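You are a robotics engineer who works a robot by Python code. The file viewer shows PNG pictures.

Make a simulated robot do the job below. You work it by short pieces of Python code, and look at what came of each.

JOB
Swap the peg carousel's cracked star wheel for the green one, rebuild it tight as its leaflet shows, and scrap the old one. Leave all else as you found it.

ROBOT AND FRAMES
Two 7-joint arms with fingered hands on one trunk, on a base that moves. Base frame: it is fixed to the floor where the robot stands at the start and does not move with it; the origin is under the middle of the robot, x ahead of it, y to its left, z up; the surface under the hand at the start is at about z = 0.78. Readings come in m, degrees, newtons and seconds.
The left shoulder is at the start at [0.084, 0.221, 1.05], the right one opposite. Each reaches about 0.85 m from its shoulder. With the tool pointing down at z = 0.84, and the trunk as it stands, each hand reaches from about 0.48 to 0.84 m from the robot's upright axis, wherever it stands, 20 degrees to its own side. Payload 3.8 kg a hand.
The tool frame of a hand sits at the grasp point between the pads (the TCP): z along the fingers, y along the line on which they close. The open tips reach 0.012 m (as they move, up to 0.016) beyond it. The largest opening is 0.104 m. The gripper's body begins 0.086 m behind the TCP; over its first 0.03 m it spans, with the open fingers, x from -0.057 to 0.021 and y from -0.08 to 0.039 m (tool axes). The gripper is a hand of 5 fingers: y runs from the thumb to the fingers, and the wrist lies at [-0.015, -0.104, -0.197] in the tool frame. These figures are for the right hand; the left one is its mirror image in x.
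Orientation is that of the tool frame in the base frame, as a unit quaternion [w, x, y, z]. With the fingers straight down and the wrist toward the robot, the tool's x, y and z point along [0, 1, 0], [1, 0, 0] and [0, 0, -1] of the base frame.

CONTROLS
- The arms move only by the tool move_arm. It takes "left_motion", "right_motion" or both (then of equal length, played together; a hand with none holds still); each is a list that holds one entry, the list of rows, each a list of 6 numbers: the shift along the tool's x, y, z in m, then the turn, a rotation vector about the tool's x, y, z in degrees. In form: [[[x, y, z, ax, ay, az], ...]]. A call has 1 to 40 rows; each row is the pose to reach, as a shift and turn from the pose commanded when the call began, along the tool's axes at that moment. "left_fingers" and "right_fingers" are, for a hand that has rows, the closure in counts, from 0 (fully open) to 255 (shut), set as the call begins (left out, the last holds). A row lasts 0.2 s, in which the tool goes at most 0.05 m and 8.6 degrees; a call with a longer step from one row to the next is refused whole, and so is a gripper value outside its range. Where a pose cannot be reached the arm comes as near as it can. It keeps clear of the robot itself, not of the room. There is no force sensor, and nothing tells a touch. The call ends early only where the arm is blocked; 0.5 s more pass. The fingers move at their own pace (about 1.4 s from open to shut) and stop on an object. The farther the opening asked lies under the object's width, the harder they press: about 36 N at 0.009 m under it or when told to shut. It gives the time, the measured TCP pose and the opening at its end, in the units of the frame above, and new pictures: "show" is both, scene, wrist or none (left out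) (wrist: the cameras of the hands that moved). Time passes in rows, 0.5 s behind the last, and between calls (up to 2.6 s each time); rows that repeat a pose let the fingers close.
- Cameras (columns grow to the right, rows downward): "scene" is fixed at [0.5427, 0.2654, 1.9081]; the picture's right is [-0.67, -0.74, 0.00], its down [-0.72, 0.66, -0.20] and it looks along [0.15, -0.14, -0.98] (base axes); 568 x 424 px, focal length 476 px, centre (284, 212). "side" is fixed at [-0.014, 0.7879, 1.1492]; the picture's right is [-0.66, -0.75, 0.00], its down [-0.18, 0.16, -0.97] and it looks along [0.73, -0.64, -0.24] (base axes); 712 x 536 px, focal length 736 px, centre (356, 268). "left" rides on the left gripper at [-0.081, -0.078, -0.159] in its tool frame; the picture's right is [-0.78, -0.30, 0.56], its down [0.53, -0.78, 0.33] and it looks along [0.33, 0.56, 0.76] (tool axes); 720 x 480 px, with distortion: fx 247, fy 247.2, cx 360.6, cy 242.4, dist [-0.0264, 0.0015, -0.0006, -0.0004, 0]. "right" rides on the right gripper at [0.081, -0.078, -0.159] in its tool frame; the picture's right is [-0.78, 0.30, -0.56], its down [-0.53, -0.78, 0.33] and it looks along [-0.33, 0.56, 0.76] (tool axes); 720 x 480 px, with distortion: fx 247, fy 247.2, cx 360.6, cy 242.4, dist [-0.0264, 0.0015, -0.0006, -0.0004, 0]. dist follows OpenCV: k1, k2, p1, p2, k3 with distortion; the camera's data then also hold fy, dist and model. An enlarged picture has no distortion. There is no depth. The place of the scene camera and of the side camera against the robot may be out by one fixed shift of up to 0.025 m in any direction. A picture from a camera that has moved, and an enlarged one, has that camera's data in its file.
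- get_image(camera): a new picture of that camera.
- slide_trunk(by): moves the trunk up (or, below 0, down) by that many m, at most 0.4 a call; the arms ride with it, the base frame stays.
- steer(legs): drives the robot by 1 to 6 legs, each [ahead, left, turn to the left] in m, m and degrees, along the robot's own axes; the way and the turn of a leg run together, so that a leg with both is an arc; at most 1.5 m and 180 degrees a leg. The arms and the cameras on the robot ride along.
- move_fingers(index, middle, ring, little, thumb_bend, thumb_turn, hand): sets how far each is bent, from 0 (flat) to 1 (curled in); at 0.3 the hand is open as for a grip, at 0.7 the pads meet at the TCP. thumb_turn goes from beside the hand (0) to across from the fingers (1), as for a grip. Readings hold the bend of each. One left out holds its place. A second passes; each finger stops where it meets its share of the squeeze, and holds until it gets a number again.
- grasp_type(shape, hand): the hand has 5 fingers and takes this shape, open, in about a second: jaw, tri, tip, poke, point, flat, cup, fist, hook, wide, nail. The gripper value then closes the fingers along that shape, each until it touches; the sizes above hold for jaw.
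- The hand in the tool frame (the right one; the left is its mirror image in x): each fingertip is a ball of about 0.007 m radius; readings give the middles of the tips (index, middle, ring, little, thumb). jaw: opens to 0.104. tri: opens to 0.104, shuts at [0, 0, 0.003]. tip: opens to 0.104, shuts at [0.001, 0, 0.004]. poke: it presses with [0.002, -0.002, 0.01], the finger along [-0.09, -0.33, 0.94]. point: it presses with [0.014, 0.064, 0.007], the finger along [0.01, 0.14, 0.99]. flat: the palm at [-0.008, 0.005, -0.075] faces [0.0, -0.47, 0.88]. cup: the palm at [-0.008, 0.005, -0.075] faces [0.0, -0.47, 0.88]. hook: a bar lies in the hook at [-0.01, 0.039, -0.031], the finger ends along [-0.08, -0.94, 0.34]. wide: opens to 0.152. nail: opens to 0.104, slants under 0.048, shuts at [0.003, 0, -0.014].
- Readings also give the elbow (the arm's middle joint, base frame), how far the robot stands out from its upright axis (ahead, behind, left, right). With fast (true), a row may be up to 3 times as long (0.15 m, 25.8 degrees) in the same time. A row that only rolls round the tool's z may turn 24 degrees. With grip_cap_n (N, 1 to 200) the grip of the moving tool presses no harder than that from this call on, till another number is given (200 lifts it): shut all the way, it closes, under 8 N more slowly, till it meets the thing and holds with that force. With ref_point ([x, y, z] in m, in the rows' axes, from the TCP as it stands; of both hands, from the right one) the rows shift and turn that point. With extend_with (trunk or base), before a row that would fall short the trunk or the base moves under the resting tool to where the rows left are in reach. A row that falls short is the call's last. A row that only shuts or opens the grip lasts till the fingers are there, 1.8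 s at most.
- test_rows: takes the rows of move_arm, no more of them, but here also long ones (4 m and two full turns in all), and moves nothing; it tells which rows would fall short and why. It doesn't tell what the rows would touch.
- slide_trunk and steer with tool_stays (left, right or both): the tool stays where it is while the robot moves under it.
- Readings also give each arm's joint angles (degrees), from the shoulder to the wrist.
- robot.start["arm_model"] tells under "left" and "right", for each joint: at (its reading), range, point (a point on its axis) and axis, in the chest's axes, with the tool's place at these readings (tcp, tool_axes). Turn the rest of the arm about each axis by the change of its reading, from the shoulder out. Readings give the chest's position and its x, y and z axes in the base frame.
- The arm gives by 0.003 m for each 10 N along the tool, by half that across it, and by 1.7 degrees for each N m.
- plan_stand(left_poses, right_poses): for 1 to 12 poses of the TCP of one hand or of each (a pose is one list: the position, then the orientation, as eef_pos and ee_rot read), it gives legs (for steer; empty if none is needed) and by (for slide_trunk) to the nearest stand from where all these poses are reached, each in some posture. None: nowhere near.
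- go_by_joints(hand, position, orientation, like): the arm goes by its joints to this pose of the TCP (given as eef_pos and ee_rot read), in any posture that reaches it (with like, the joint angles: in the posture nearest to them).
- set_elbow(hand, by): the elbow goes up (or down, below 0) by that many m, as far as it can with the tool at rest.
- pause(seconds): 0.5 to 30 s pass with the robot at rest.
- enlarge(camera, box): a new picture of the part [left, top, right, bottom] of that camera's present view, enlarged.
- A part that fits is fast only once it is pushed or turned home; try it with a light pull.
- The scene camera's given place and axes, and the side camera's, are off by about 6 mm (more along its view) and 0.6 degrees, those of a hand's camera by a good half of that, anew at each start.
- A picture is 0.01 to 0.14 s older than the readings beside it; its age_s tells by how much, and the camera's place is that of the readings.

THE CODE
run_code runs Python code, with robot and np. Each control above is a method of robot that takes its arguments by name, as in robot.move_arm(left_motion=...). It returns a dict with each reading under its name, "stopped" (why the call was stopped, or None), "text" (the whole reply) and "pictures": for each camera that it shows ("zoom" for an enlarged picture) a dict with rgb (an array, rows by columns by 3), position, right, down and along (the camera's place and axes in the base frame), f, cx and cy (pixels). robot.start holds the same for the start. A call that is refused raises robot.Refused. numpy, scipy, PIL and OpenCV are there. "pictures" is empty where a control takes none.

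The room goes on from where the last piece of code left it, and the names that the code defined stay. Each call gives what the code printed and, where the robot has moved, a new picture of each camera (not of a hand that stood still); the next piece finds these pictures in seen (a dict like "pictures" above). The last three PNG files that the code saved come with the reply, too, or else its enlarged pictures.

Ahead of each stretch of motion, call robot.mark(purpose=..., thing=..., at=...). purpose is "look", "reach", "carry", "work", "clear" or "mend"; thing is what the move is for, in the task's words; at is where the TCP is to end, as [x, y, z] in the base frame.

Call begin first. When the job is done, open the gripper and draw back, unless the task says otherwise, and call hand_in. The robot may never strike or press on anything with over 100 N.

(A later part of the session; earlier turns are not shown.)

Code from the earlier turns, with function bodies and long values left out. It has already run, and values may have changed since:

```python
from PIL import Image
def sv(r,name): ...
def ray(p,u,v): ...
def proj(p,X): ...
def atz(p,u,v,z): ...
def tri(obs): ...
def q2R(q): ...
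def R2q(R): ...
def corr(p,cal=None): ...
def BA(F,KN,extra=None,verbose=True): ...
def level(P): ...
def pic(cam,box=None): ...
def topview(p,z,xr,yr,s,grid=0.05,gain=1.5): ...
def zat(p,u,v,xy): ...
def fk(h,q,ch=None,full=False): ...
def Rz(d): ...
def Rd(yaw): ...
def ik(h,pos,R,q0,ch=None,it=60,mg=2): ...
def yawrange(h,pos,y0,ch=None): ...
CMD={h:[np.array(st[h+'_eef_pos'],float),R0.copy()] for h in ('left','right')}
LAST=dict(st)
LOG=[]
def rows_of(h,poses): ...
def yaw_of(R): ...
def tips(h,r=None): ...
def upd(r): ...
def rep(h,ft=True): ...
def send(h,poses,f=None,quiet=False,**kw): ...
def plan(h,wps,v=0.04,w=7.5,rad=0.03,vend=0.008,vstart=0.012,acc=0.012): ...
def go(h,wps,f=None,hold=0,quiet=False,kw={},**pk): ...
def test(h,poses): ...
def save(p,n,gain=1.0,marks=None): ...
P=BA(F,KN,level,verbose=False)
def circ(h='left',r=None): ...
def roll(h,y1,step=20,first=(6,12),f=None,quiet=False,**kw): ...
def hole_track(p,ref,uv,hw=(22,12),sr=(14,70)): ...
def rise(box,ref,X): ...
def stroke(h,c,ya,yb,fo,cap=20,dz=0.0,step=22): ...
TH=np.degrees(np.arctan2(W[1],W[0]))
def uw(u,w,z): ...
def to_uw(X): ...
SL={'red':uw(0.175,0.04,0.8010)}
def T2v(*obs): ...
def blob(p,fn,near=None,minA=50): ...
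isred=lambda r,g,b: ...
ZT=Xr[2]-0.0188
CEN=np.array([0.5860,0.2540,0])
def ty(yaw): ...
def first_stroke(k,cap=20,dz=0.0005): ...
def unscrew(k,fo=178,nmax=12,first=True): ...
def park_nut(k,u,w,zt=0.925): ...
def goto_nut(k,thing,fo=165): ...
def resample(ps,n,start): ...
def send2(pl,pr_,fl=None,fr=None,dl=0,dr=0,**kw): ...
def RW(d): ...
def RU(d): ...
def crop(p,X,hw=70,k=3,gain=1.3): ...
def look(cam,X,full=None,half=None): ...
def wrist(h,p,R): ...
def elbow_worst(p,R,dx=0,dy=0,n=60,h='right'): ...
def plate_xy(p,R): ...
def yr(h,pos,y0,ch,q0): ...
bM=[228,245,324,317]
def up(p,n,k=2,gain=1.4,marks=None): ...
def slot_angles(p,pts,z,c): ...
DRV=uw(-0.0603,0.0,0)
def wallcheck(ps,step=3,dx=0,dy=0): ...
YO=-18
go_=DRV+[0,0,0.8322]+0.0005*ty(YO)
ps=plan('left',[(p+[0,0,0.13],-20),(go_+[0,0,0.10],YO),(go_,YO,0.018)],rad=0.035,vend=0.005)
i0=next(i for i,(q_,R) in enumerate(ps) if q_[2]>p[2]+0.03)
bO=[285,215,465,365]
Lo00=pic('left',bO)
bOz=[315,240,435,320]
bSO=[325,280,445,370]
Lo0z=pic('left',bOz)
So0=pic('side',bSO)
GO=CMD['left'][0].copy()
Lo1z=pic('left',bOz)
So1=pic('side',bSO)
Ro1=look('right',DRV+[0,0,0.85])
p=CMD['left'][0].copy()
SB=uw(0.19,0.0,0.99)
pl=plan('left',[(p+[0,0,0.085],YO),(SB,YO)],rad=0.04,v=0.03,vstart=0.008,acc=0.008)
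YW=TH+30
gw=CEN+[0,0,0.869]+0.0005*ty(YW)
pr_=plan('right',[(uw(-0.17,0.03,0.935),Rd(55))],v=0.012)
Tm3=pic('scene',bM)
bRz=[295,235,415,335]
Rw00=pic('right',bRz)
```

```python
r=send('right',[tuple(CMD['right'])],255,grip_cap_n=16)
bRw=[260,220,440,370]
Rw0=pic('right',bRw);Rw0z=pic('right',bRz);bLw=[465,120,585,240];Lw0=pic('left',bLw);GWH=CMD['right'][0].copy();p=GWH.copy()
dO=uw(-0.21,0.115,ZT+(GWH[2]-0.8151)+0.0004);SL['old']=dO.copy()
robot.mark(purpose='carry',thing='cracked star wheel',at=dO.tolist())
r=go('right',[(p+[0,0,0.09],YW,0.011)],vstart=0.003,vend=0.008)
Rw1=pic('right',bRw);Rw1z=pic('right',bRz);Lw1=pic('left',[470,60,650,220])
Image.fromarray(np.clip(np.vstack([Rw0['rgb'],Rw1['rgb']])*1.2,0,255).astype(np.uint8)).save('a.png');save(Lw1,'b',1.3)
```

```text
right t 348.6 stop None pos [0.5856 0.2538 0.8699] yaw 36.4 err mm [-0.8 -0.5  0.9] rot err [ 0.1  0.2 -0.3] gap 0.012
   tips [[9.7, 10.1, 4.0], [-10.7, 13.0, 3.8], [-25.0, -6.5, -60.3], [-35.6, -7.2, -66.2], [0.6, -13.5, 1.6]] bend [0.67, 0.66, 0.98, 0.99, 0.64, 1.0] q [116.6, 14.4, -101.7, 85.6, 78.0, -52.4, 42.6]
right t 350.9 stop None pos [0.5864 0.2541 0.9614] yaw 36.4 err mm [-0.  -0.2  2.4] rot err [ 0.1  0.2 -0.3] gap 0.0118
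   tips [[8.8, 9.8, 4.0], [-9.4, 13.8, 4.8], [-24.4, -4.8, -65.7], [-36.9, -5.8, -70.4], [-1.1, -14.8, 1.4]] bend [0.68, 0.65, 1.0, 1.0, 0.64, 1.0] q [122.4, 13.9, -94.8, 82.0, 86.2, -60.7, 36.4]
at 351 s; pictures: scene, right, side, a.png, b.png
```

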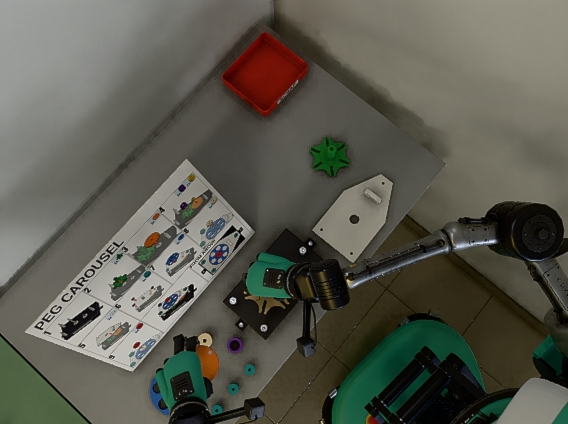

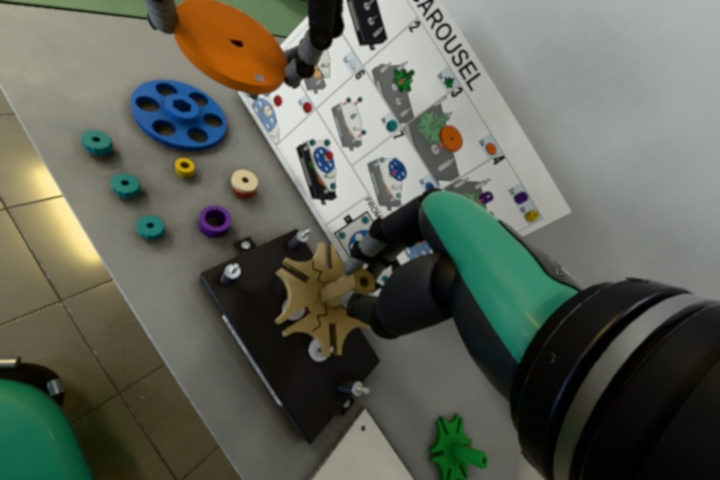

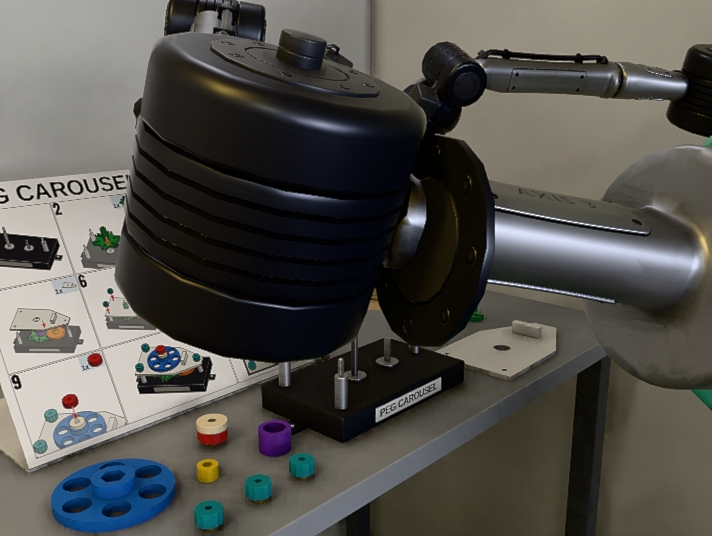

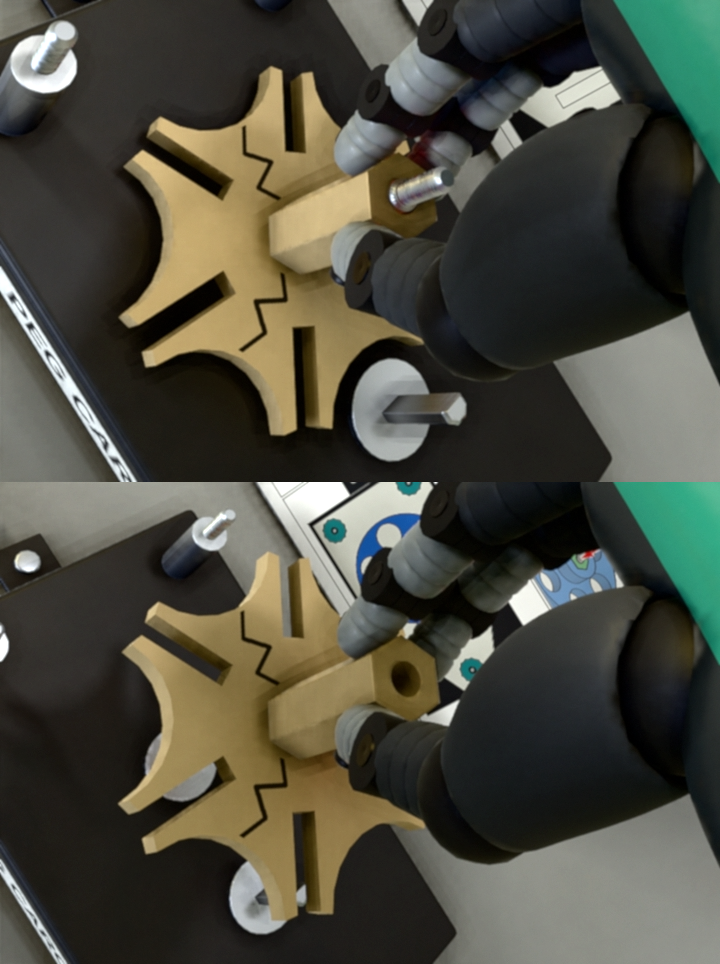

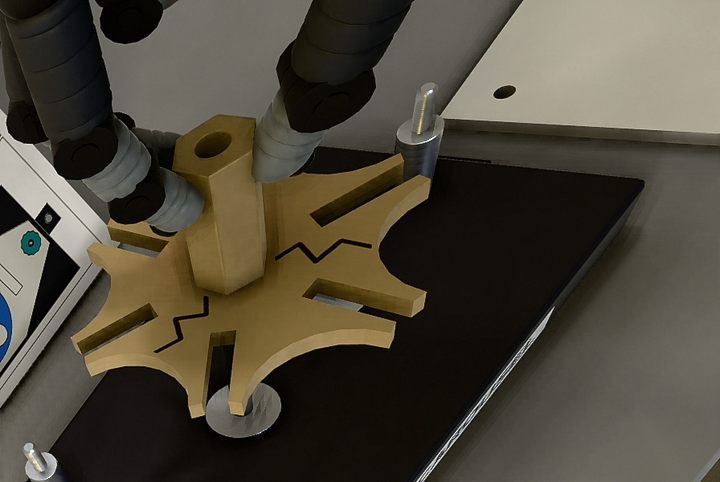

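```python
p=CMD['right'][0].copy()
ps=plan('right',[(uw(-0.14,0.03,0.96),YW),(uw(-0.21,0.115,0.93),YW),(dO,YW,0.02)],rad=0.04,vend=0.004)
w_=wallcheck(ps);print(w_);assert w_[0]>-0.5
r=send('right',ps)
save(pic('right',bRw),'a',1.3)
for y in (-5.6,54.4): print(y,elbow_worst(P['green'],Rd(y)),elbow_worst(P['green']+[0,0,.1],Rd(y)))
Tm4=pic('scene',bM);up(Tm4,'b');Tg=pic('scene',[280,120,376,192]);save(Tg,'c',1.5,[P['green']])
```

```text
(np.float64(-0.41), 0)
right t 353.8 stop None pos [0.7232 0.0593 0.8365] yaw 36.7 err mm [-1.5 -0.1  1. ] rot err [ 0.   0.  -0.1] gap 0.0122
   tips [[8.8, 9.8, 4.0], [-8.3, 13.3, 2.9], [-24.4, -4.8, -65.7], [-36.9, -5.8, -70.4], [1.2, -13.7, 1.8]] bend [0.67, 0.66, 1.0, 1.0, 0.64, 1.0] q [105.3, 25.8, -93.6, 59.5, 94.2, -50.2, -3.8]
-5.6 [-0.451 -0.205 -0.335] [-0.445 -0.211 -0.335]
54.4 [-0.415 -0.27  -0.43 ] [-0.401 -0.284 -0.43 ]
at 354 s; pictures: scene, right, side, a.png, b.png, c.png
```

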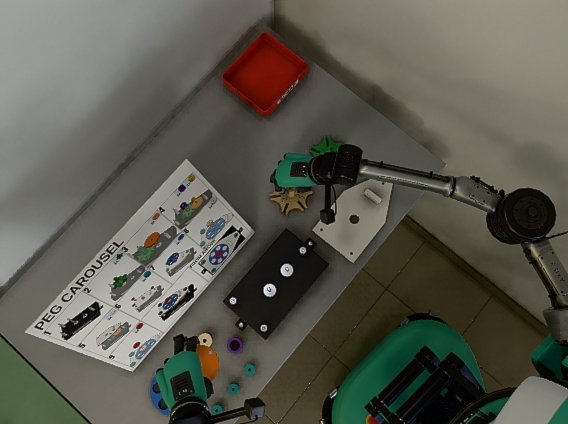

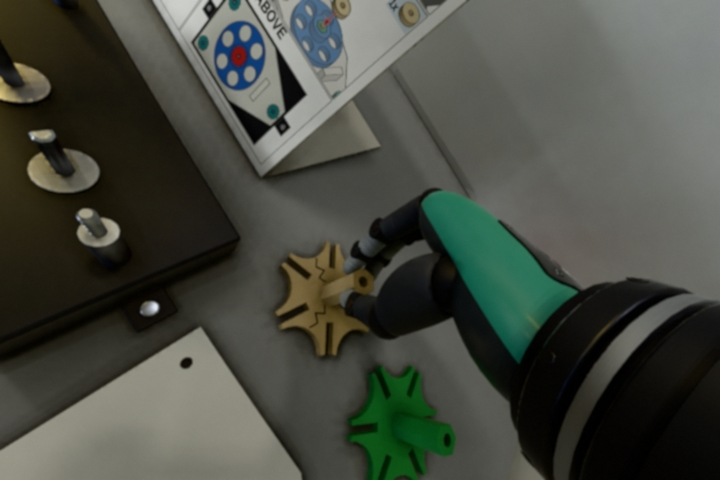

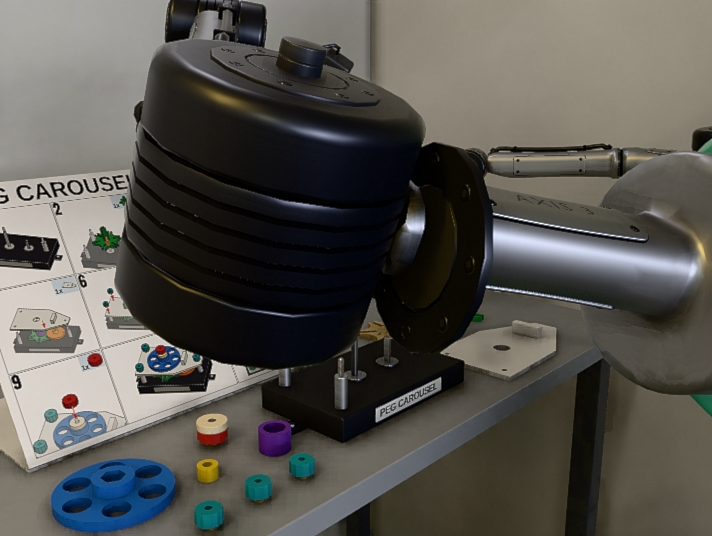

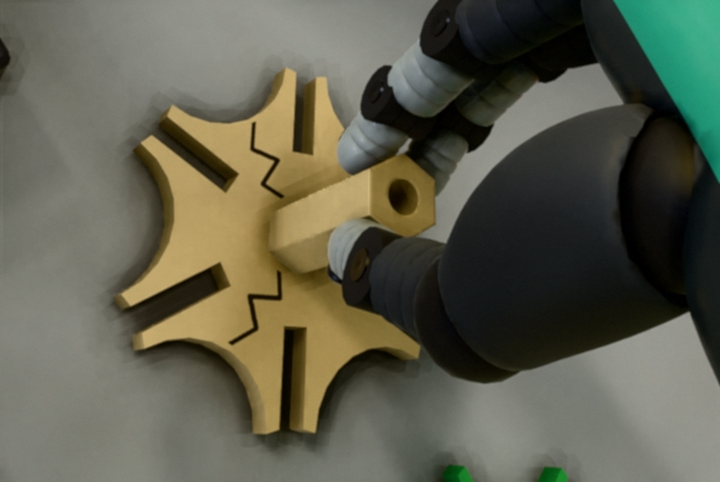

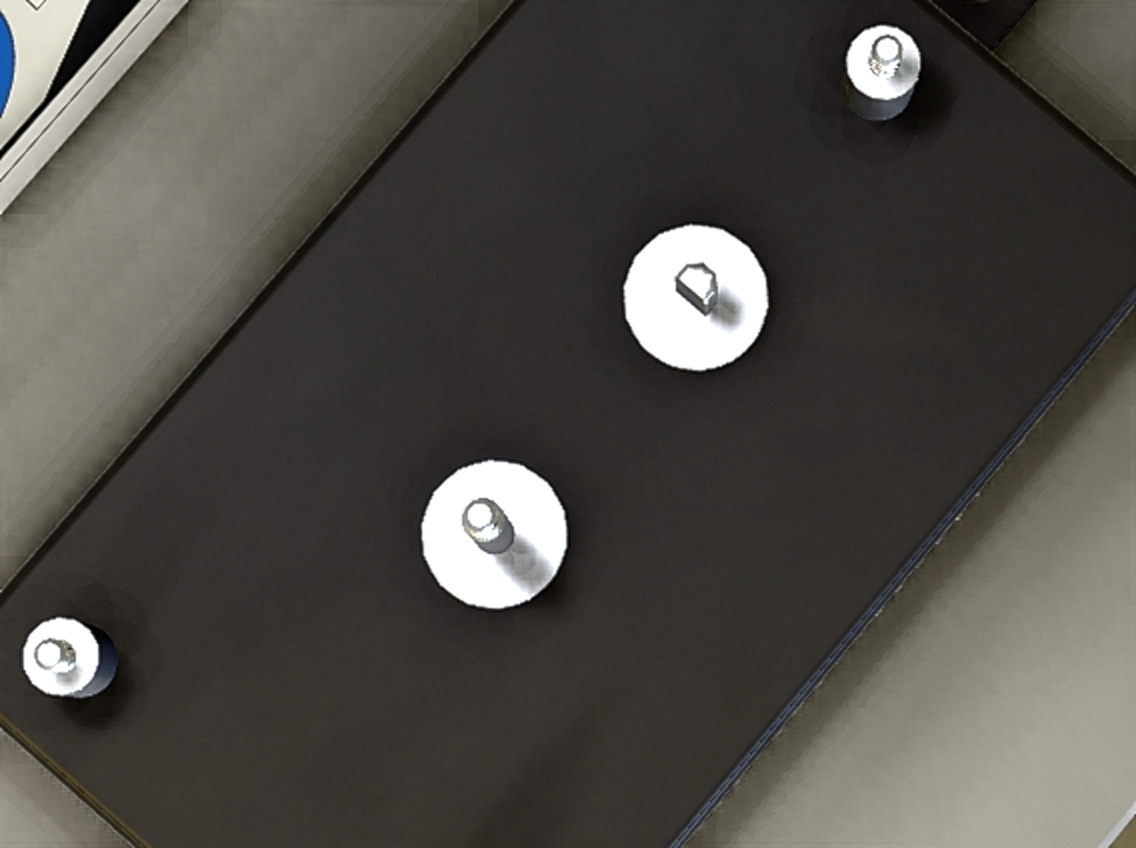

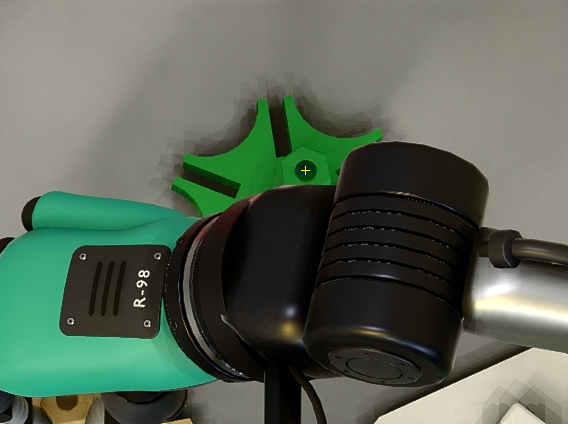

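```python
p=CMD['right'][0].copy();CMD['right'][0]=p+[-0.0006,-0.0003,0.0008];p=CMD['right'][0].copy()
YG=TH+48.1;gg=np.array([0.7283,-0.0738,0.8358])+0.0008*ty(YG)
ps=plan('right',[(p+[0,0,0.055],YW),(gg+[0,0,0.055],YG),(gg,YG,0.015)],rad=0.025,vend=0.005)
w_=wallcheck(ps);print(w_);assert w_[0]>-0.5
robot.mark(purpose='clear',thing='cracked star wheel',at=(p+[0,0,0.04]).tolist())
send('right',[tuple(CMD['right'])],178,quiet=True)
robot.mark(purpose='reach',thing='green star wheel',at=gg.tolist())
r=send('right',ps)
Rg00=pic('right',bRz);Image.fromarray(np.clip(np.vstack([Rw00['rgb'],Rg00['rgb']])*1.2,0,255).astype(np.uint8)).save('a.png')
```

```text
(np.float64(-0.416), 0)
right t 357.9 stop None pos [ 0.7298 -0.0731  0.8349] yaw 54.8 err mm [ 1.   0.  -0.9] rot err [-0.3 -0.   0. ] gap 0.0309
   tips [[8.2, 22.0, 4.1], [-8.0, 21.5, 4.6], [-25.1, -6.7, -55.5], [-36.3, -7.7, -61.5], [-0.9, -23.1, 3.2]] bend [0.58, 0.58, 0.95, 0.96, 0.58, 1.0] q [100.9, 29.4, -83.2, 38.6, 112.3, -65.4, -52.1]
at 358 s; pictures: scene, right, side, a.png
```

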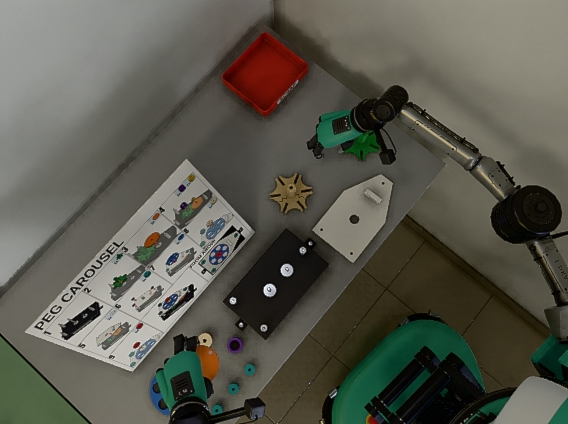

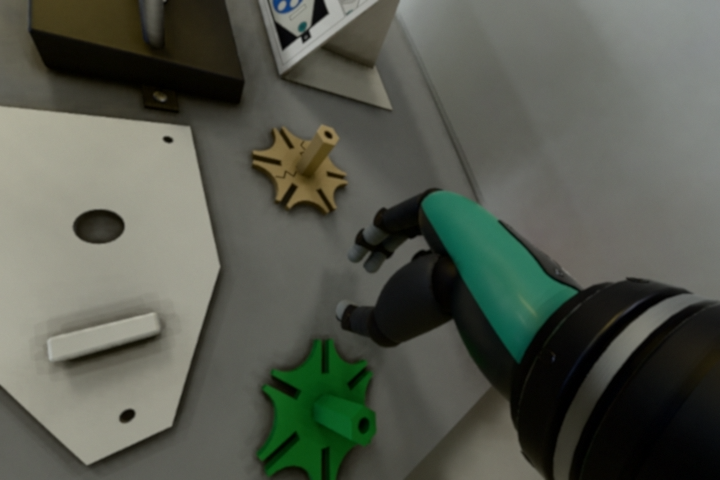

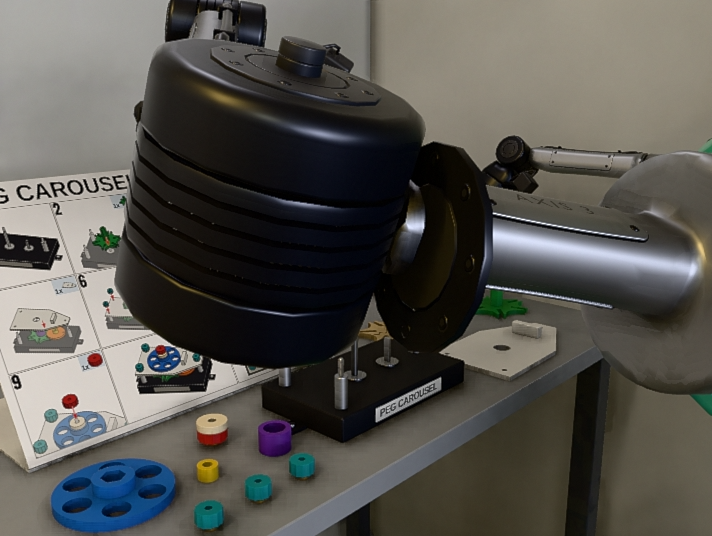

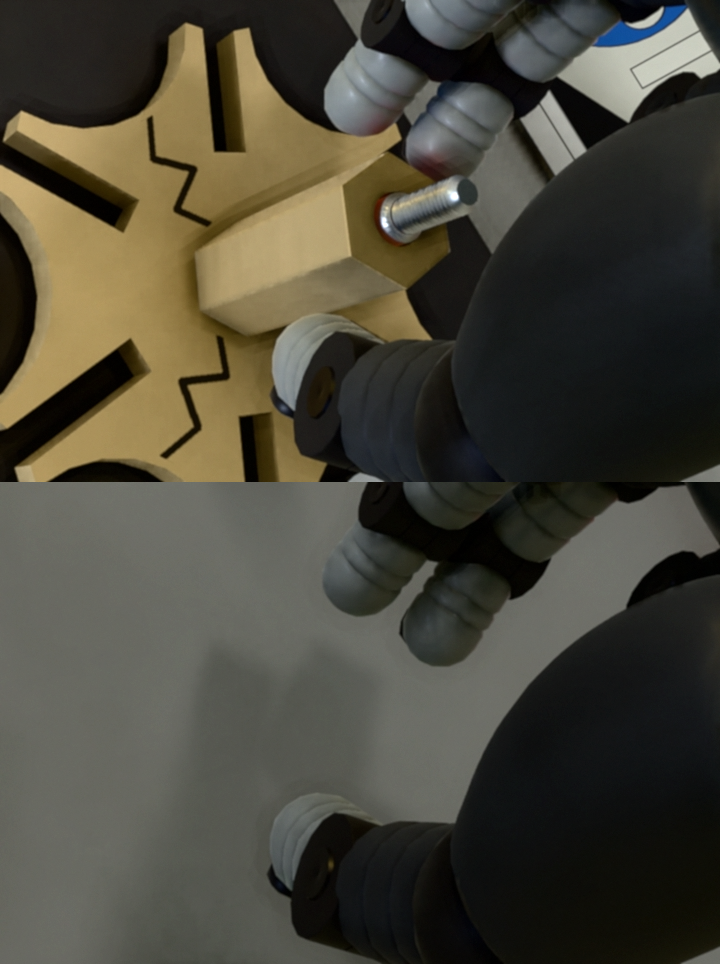

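```python
for p_,R in ps: print(p_,round(yaw_of(R),1))
print([(l['time_s'],l['right_eef_pos'],l['right_finger_gap'],l['chest position']) for l in LOG[-4:]])
print(LAST['text'])
Rg=look('right',[0.70,-0.15,0.81],half=100);save(Rg,'a',1.5)
Tg=pic('scene',[315,107,411,179]);save(Tg,'b',1.5)
To=pic('scene',[243,156,339,228]);save(To,'c',1.3)
```

```text
[0.7241 0.0591 0.8529] 36.7
[0.7242 0.0565 0.8799] 36.7
[0.7253 0.0242 0.8912] 41.5
[ 0.7267 -0.0135  0.891 ] 46.7
[ 0.7278 -0.0453  0.8909] 51.0
[ 0.7285 -0.0654  0.886 ] 54.4
[ 0.7287 -0.0724  0.8739] 54.8
[ 0.7288 -0.0731  0.8598] 54.8
[ 0.7288 -0.0731  0.8457] 54.8
[ 0.7288 -0.0731  0.8358] 54.8
[(350.9, [0.5864, 0.2541, 0.9614], 0.0118, [0.0433, 0.1498, 1.0634]), (353.8, [0.7232, 0.0593, 0.8365], 0.0122, [0.0448, 0.1496, 1.06]), (355.4, [0.7233, 0.0593, 0.8368], 0.0309, [0.0449, 0.1496, 1.0599]), (357.9, [0.7298, -0.0731, 0.8349], 0.0309, [0.0447, 0.1495, 1.0601])]
time_s: 357.9
left_eef_pos: [0.5646, 0.4419, 0.9886]
left_ee_rot: [0.0, 0.81, 0.587, -0.001]
left_finger_gap: 0.0652
left_shape: tri
left_bend: [0.45, 0.44, 1.0, 1.0, 0.46, 0.99]
left_fingertips: [[-0.0094, 0.0389, 0.0043], [0.0082, 0.0403, 0.0035], [0.0246, -0.0048, -0.0649], [0.0368, -0.0051, -0.0718], [0.0, -0.0395, 0.0031]]
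left_joint angles: [-40.2, 108.5, 72.1, 104.8, 94.8, -66.4, 15.8]
left_elbow: [0.1895, 0.6395, 1.1106]
right_eef_pos: [0.7298, -0.0731, 0.8349]
right_ee_rot: [0.001, 0.302, 0.953, -0.002]
right_finger_gap: 0.0309
right_shape: tri
right_bend: [0.58, 0.58, 0.95, 0.96, 0.58, 1.0]
right_fingertips: [[0.0082, 0.022, 0.0041], [-0.008, 0.0215, 0.0046], [-0.0251, -0.0067, -0.0555], [-0.0363, -0.0077, -0.0615], [-0.0009, -0.0231, 0.0032]]
right_joint angles: [100.9, 29.4, -83.2, 38.6, 112.3, -65.4, -52.1]
right_elbow: [0.3523, -0.1883, 1.0324]
right joints allow a turn about the tool's z of: [130.0, 0.0]
trunk travel left (down, up): [-0.14, 0.316]
robot x, y, heading: [-0.0005, 0.1501, 0.3]
stands out: [0.793, 0.32, 0.558, 0.397]
chest position: [0.0447, 0.1495, 1.0601]
chest axes: [[0.9661, 0.0007, -0.2581], [-0.0007, 1.0, 0.0], [0.2581, 0.0002, 0.9661]]
at 358 s; pictures: a.png, b.png, c.png
```

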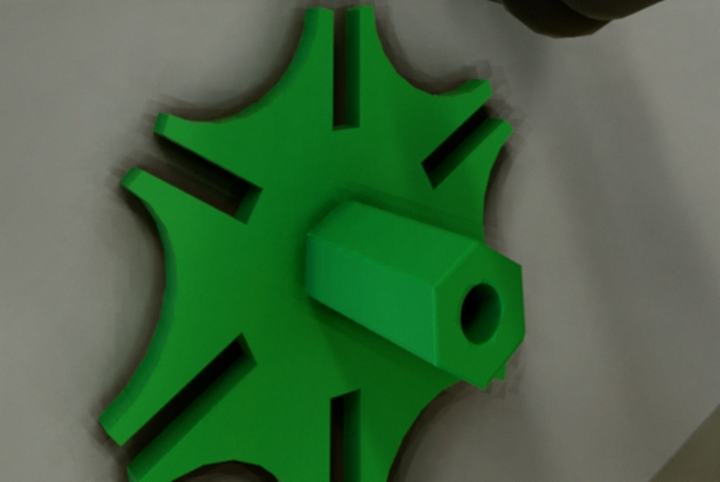

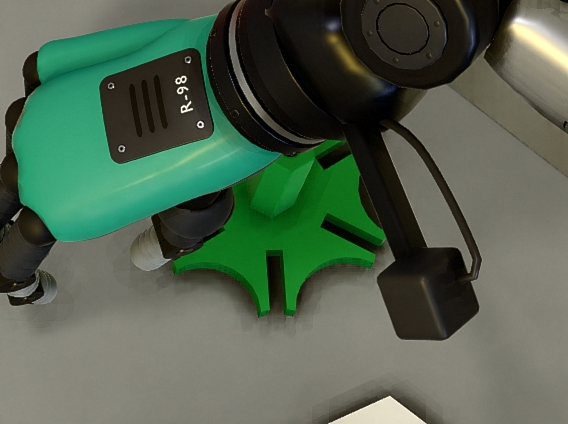

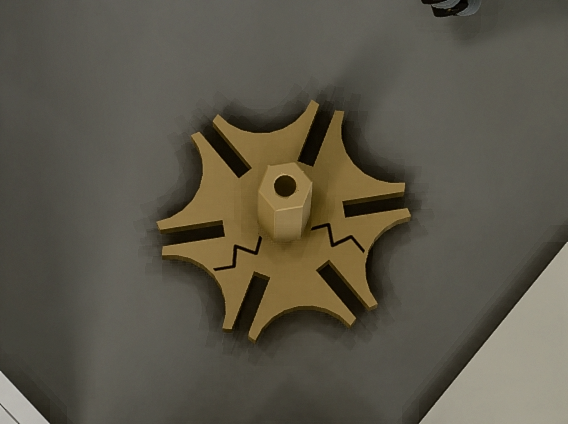

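```python
Xg=atz(corr(Rg),481,314,0.8425);print(Xg,to_uw(Xg))
zt=0.789
inner=[(346,127),(428,175),(345,394),(250,349),(254,206)]
Q=np.array([atz(corr(Rg),u,v,zt) for u,v in inner]);c=(Q[0]+Q[2])/2;c2=(Q[1]+Q[3])/2;print(c,c2)
a=np.degrees(np.arctan2(Q[:,1]-c[1],Q[:,0]-c[0]));print(a,(a-TH)%60)
tipsG=[((333,9),(347,9)),((490,90),(499,119)),((166,117),(136,170)),((121,445),(129,462))]
ang,o=slot_angles(Rg,tipsG,zt,c);print(ang,(ang-TH)%60)
X1=atz(corr(Tg),276.5,251,zt);X2=atz(corr(Tg),277,312,zt);print('scene',np.degrees(np.arctan2(*(X2-X1)[[1,0]]))-TH, X1-(X2-X1)/np.linalg.norm(X2-X1)*np.linalg.norm(Q[0]-Q[2])/2)
for y in (-20,0,20,35):
    print(y,elbow_worst(Xg,Rd(y)),elbow_worst(Xg+[0,0,.1],Rd(y)))
```

```text
[ 0.7053 -0.1591  0.8425] [-0.4247  0.0702  0.8425]
[ 0.7054 -0.1591  0.789 ] [ 0.7057 -0.1592  0.789 ]
[  79.344    19.0293 -100.656  -159.8205  139.5666] [12.622  12.3074 12.622  13.4576 12.8446]
[  81.2822   20.5316  138.0626 -162.8311] [14.5602 13.8096 11.3407 10.447 ]
scene 129.15338343911728 [ 0.7048 -0.1616  0.789 ]
-20 [-0.487 -0.209 -0.391] [-0.481 -0.211 -0.391]
0 [-0.497 -0.213 -0.427] [-0.491 -0.218 -0.427]
20 [-0.496 -0.221 -0.463] [-0.49  -0.224 -0.463]
35 [-0.486 -0.251 -0.487] [-0.479 -0.259 -0.487]
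at 358 s; pictures: none, as the robot has not moved
```

```python
p=CMD['right'][0].copy();YG=TH+42.6-60;gg=np.array([0.7054,-0.1591,0.8358])+0.0008*ty(YG)
ps=plan('right',[(p+[0,0,0.06],45),(gg+[0,0,0.062],0),(gg+[0,0,0.036],YG)],rad=0.02,v=0.022,vend=0.005,w=7,acc=0.006)
w_=wallcheck(ps);print(w_,len(ps));assert w_[0]>-0.503
robot.mark(purpose='mend',thing='green star wheel',at=gg.tolist())
r=send('right',ps,150);print(to_uw(LAST['right_elbow']))
Rg=pic('right',bRw);save(Rg,'a',1.5,[[0.7054,-0.1591,0.8425]])
```

```text
(np.float64(-0.494), 0) 12
right t 360.8 stop None pos [ 0.7062 -0.1586  0.873 ] yaw -10.6 err mm [0.  0.6 1.2] rot err [0.  0.  0.1] gap 0.0419
   tips [[8.6, 28.7, 4.2], [-7.7, 27.2, 3.5], [-25.1, -6.7, -55.5], [-36.3, -7.7, -61.5], [0.1, -28.7, 3.7]] bend [0.53, 0.54, 0.95, 0.96, 0.53, 1.0] q [115.9, 49.3, -103.2, 76.5, 73.2, -58.3, 44.6]
[-0.4894 -0.35    1.0863]
at 361 s; pictures: scene, right, side, a.png
```

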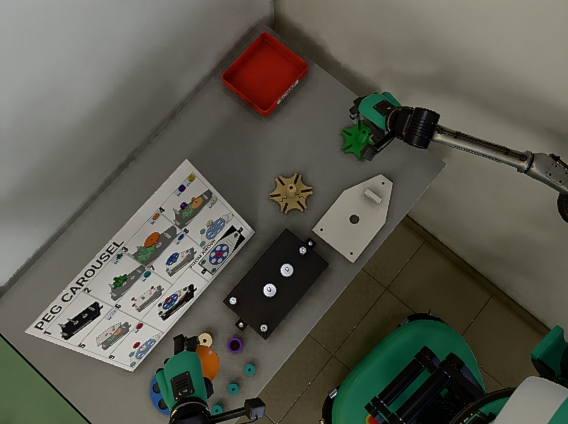

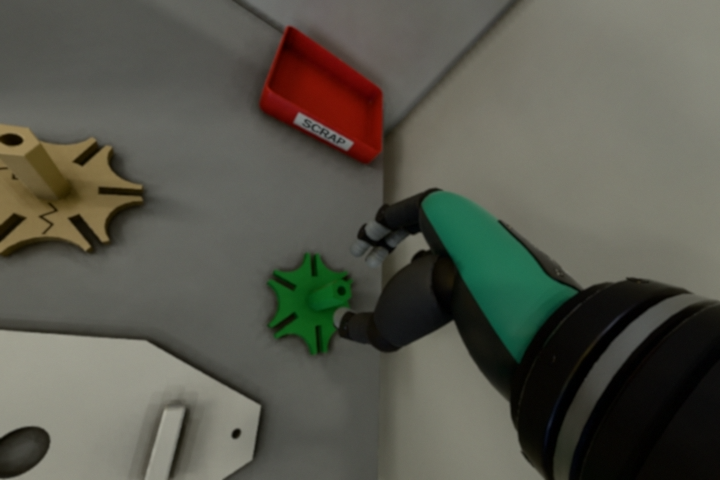

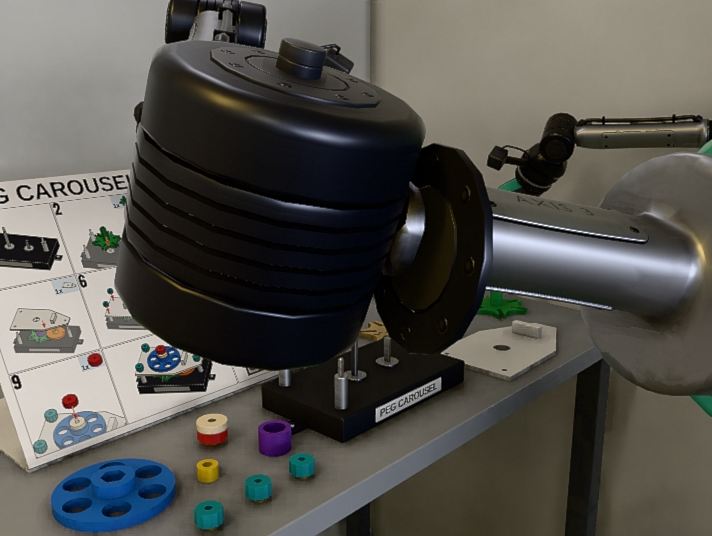

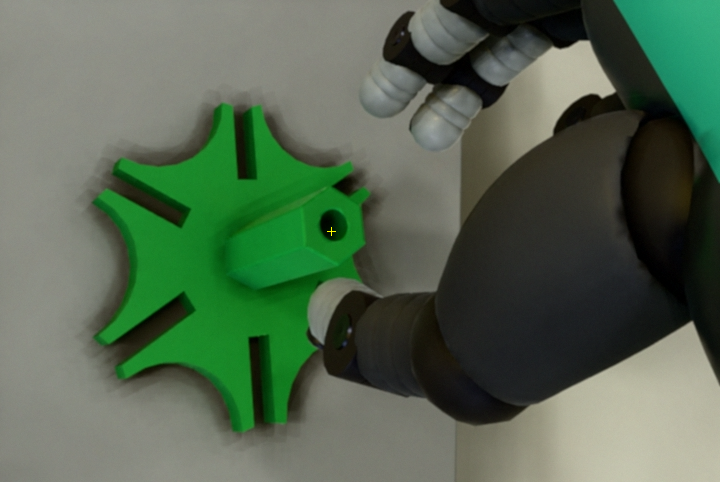

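```python
Xg2=atz(corr(Rg),333,226,0.8425);print(Xg2)
gg=np.array([*(0.7*Xg2[:2]+0.3*np.array([0.7054,-0.1591])),0.8356])+0.0008*ty(YG)
robot.mark(purpose='reach',thing='green star wheel',at=gg.tolist())
r=go('right',[(gg,YG,0.01)],vend=0.005,vstart=0.006,quiet=True)
Rg00=pic('right',bRz)
r=send('right',[tuple(CMD['right'])],255,grip_cap_n=16)
Rg0=pic('right',bRw);GG=CMD['right'][0].copy()
Image.fromarray(np.clip(np.vstack([Rw0['rgb'],Rg0['rgb']])*1.3,0,255).astype(np.uint8)).save('a.png');save(Rg00,'b',1.4)
```

```text
[ 0.707  -0.1593  0.8425]
right t 363.8 stop None pos [ 0.7078 -0.1598  0.8364] yaw -10.5 err mm [ 0.5 -0.4  0.8] rot err [0.  0.  0.2] gap 0.0094
   tips [[9.0, 5.3, 4.2], [-8.7, 12.5, 3.0], [-24.9, -6.2, -57.2], [-36.1, -7.4, -63.5], [1.2, -16.1, 3.6]] bend [0.7, 0.66, 0.96, 0.98, 0.64, 1.0] q [112.2, 49.1, -103.6, 76.2, 70.6, -54.9, 46.4]
at 364 s; pictures: scene, right, side, a.png, b.png
```

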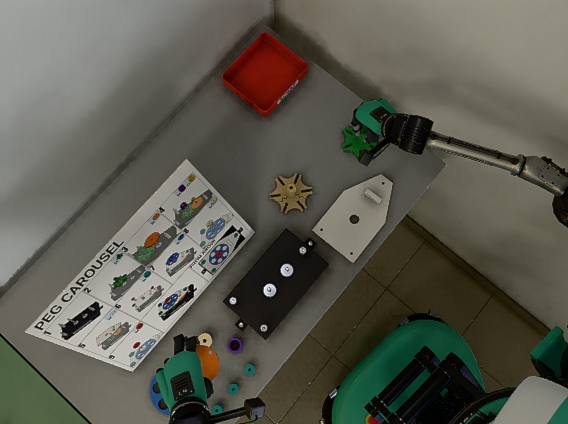

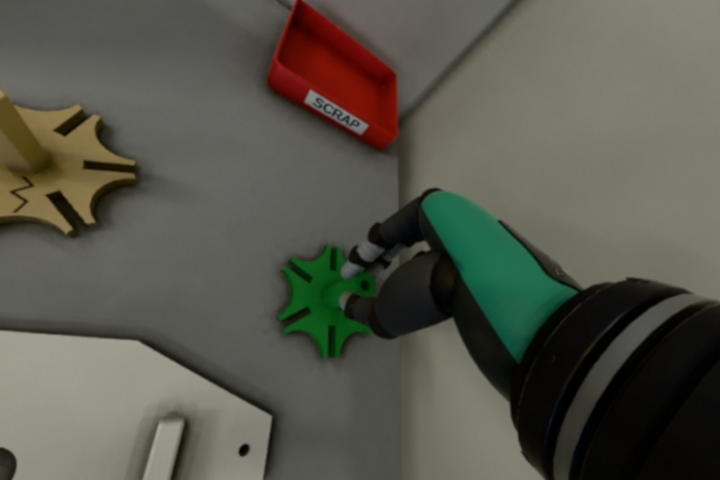

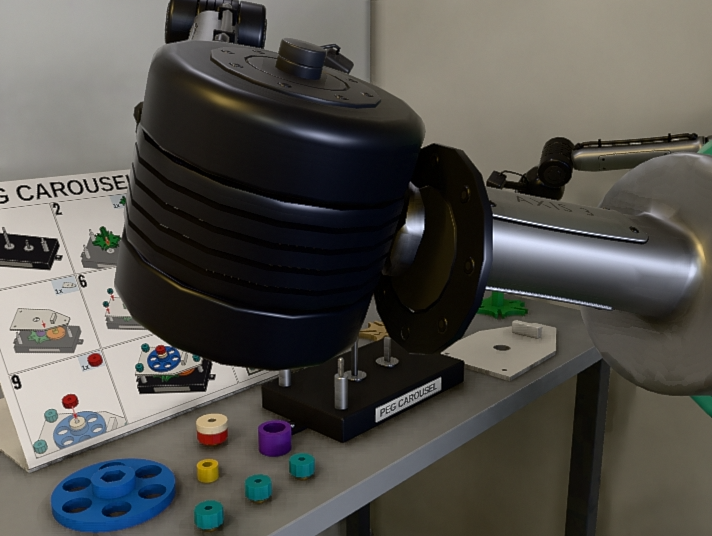

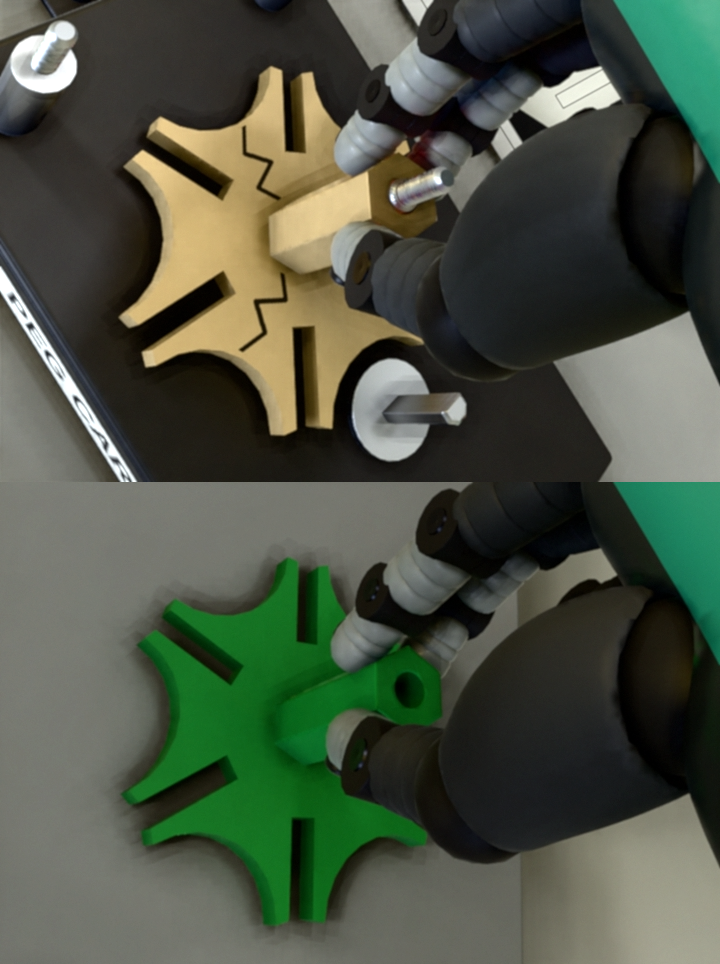

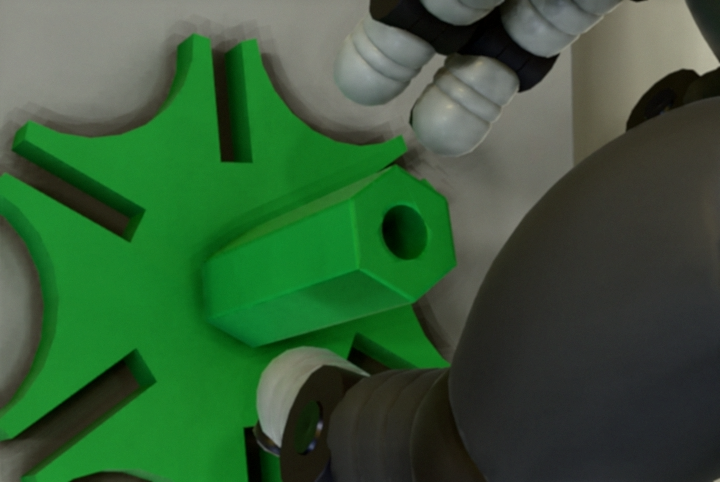

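```python
p=CMD['right'][0].copy()
c,_=circ('right');offT=CMD['right'][1].T@(atz(corr(Rg0),409,690-482,0.8425)-p);print(offT)
YF=TH+30+6
hv=CEN+[0,0,0.959]-Rd(YF)@np.array([offT[0],offT[1],0])
ps=plan('right',[(p+[0,0,0.11],YG),(uw(-0.2,0.02,0.972),20),(hv+[0,0,0.01],YF),(hv,YF,0.006)],rad=0.05,v=0.03,vstart=0.005,vend=0.003,acc=0.007,w=5)
w_=wallcheck(ps);print(w_,len(ps));assert w_[0]>-0.503
robot.mark(purpose='carry',thing='green star wheel',at=(CEN+[0,0,0.869]).tolist())
r=send('right',ps)
Rg1=pic('right',bRw);Lg1=pic('left',[470,60,650,220]);Tg1=pic('scene',[222,252,318,324])
save(Rg1,'a',1.6);save(Lg1,'b',1.6);save(Tg1,'c',1.5)
```

```text
[-0.0021  0.0006 -0.0069]
(np.float64(-0.492), 0) 23
right t 368.9 stop None pos [0.5834 0.2553 0.9595] yaw 42.5 err mm [-0.8  0.1  0.5] rot err [ 0.2  0.2 -0.3] gap 0.0093
   tips [[8.4, 4.3, 3.2], [-10.0, 11.9, 4.0], [-25.1, -4.3, -65.0], [-36.5, -6.3, -70.3], [0.1, -14.7, 2.1]] bend [0.7, 0.67, 1.0, 1.0, 0.64, 1.0] q [119.2, 14.7, -91.2, 81.3, 86.9, -61.1, 28.3]
at 369 s; pictures: scene, right, side, a.png, b.png, c.png
```

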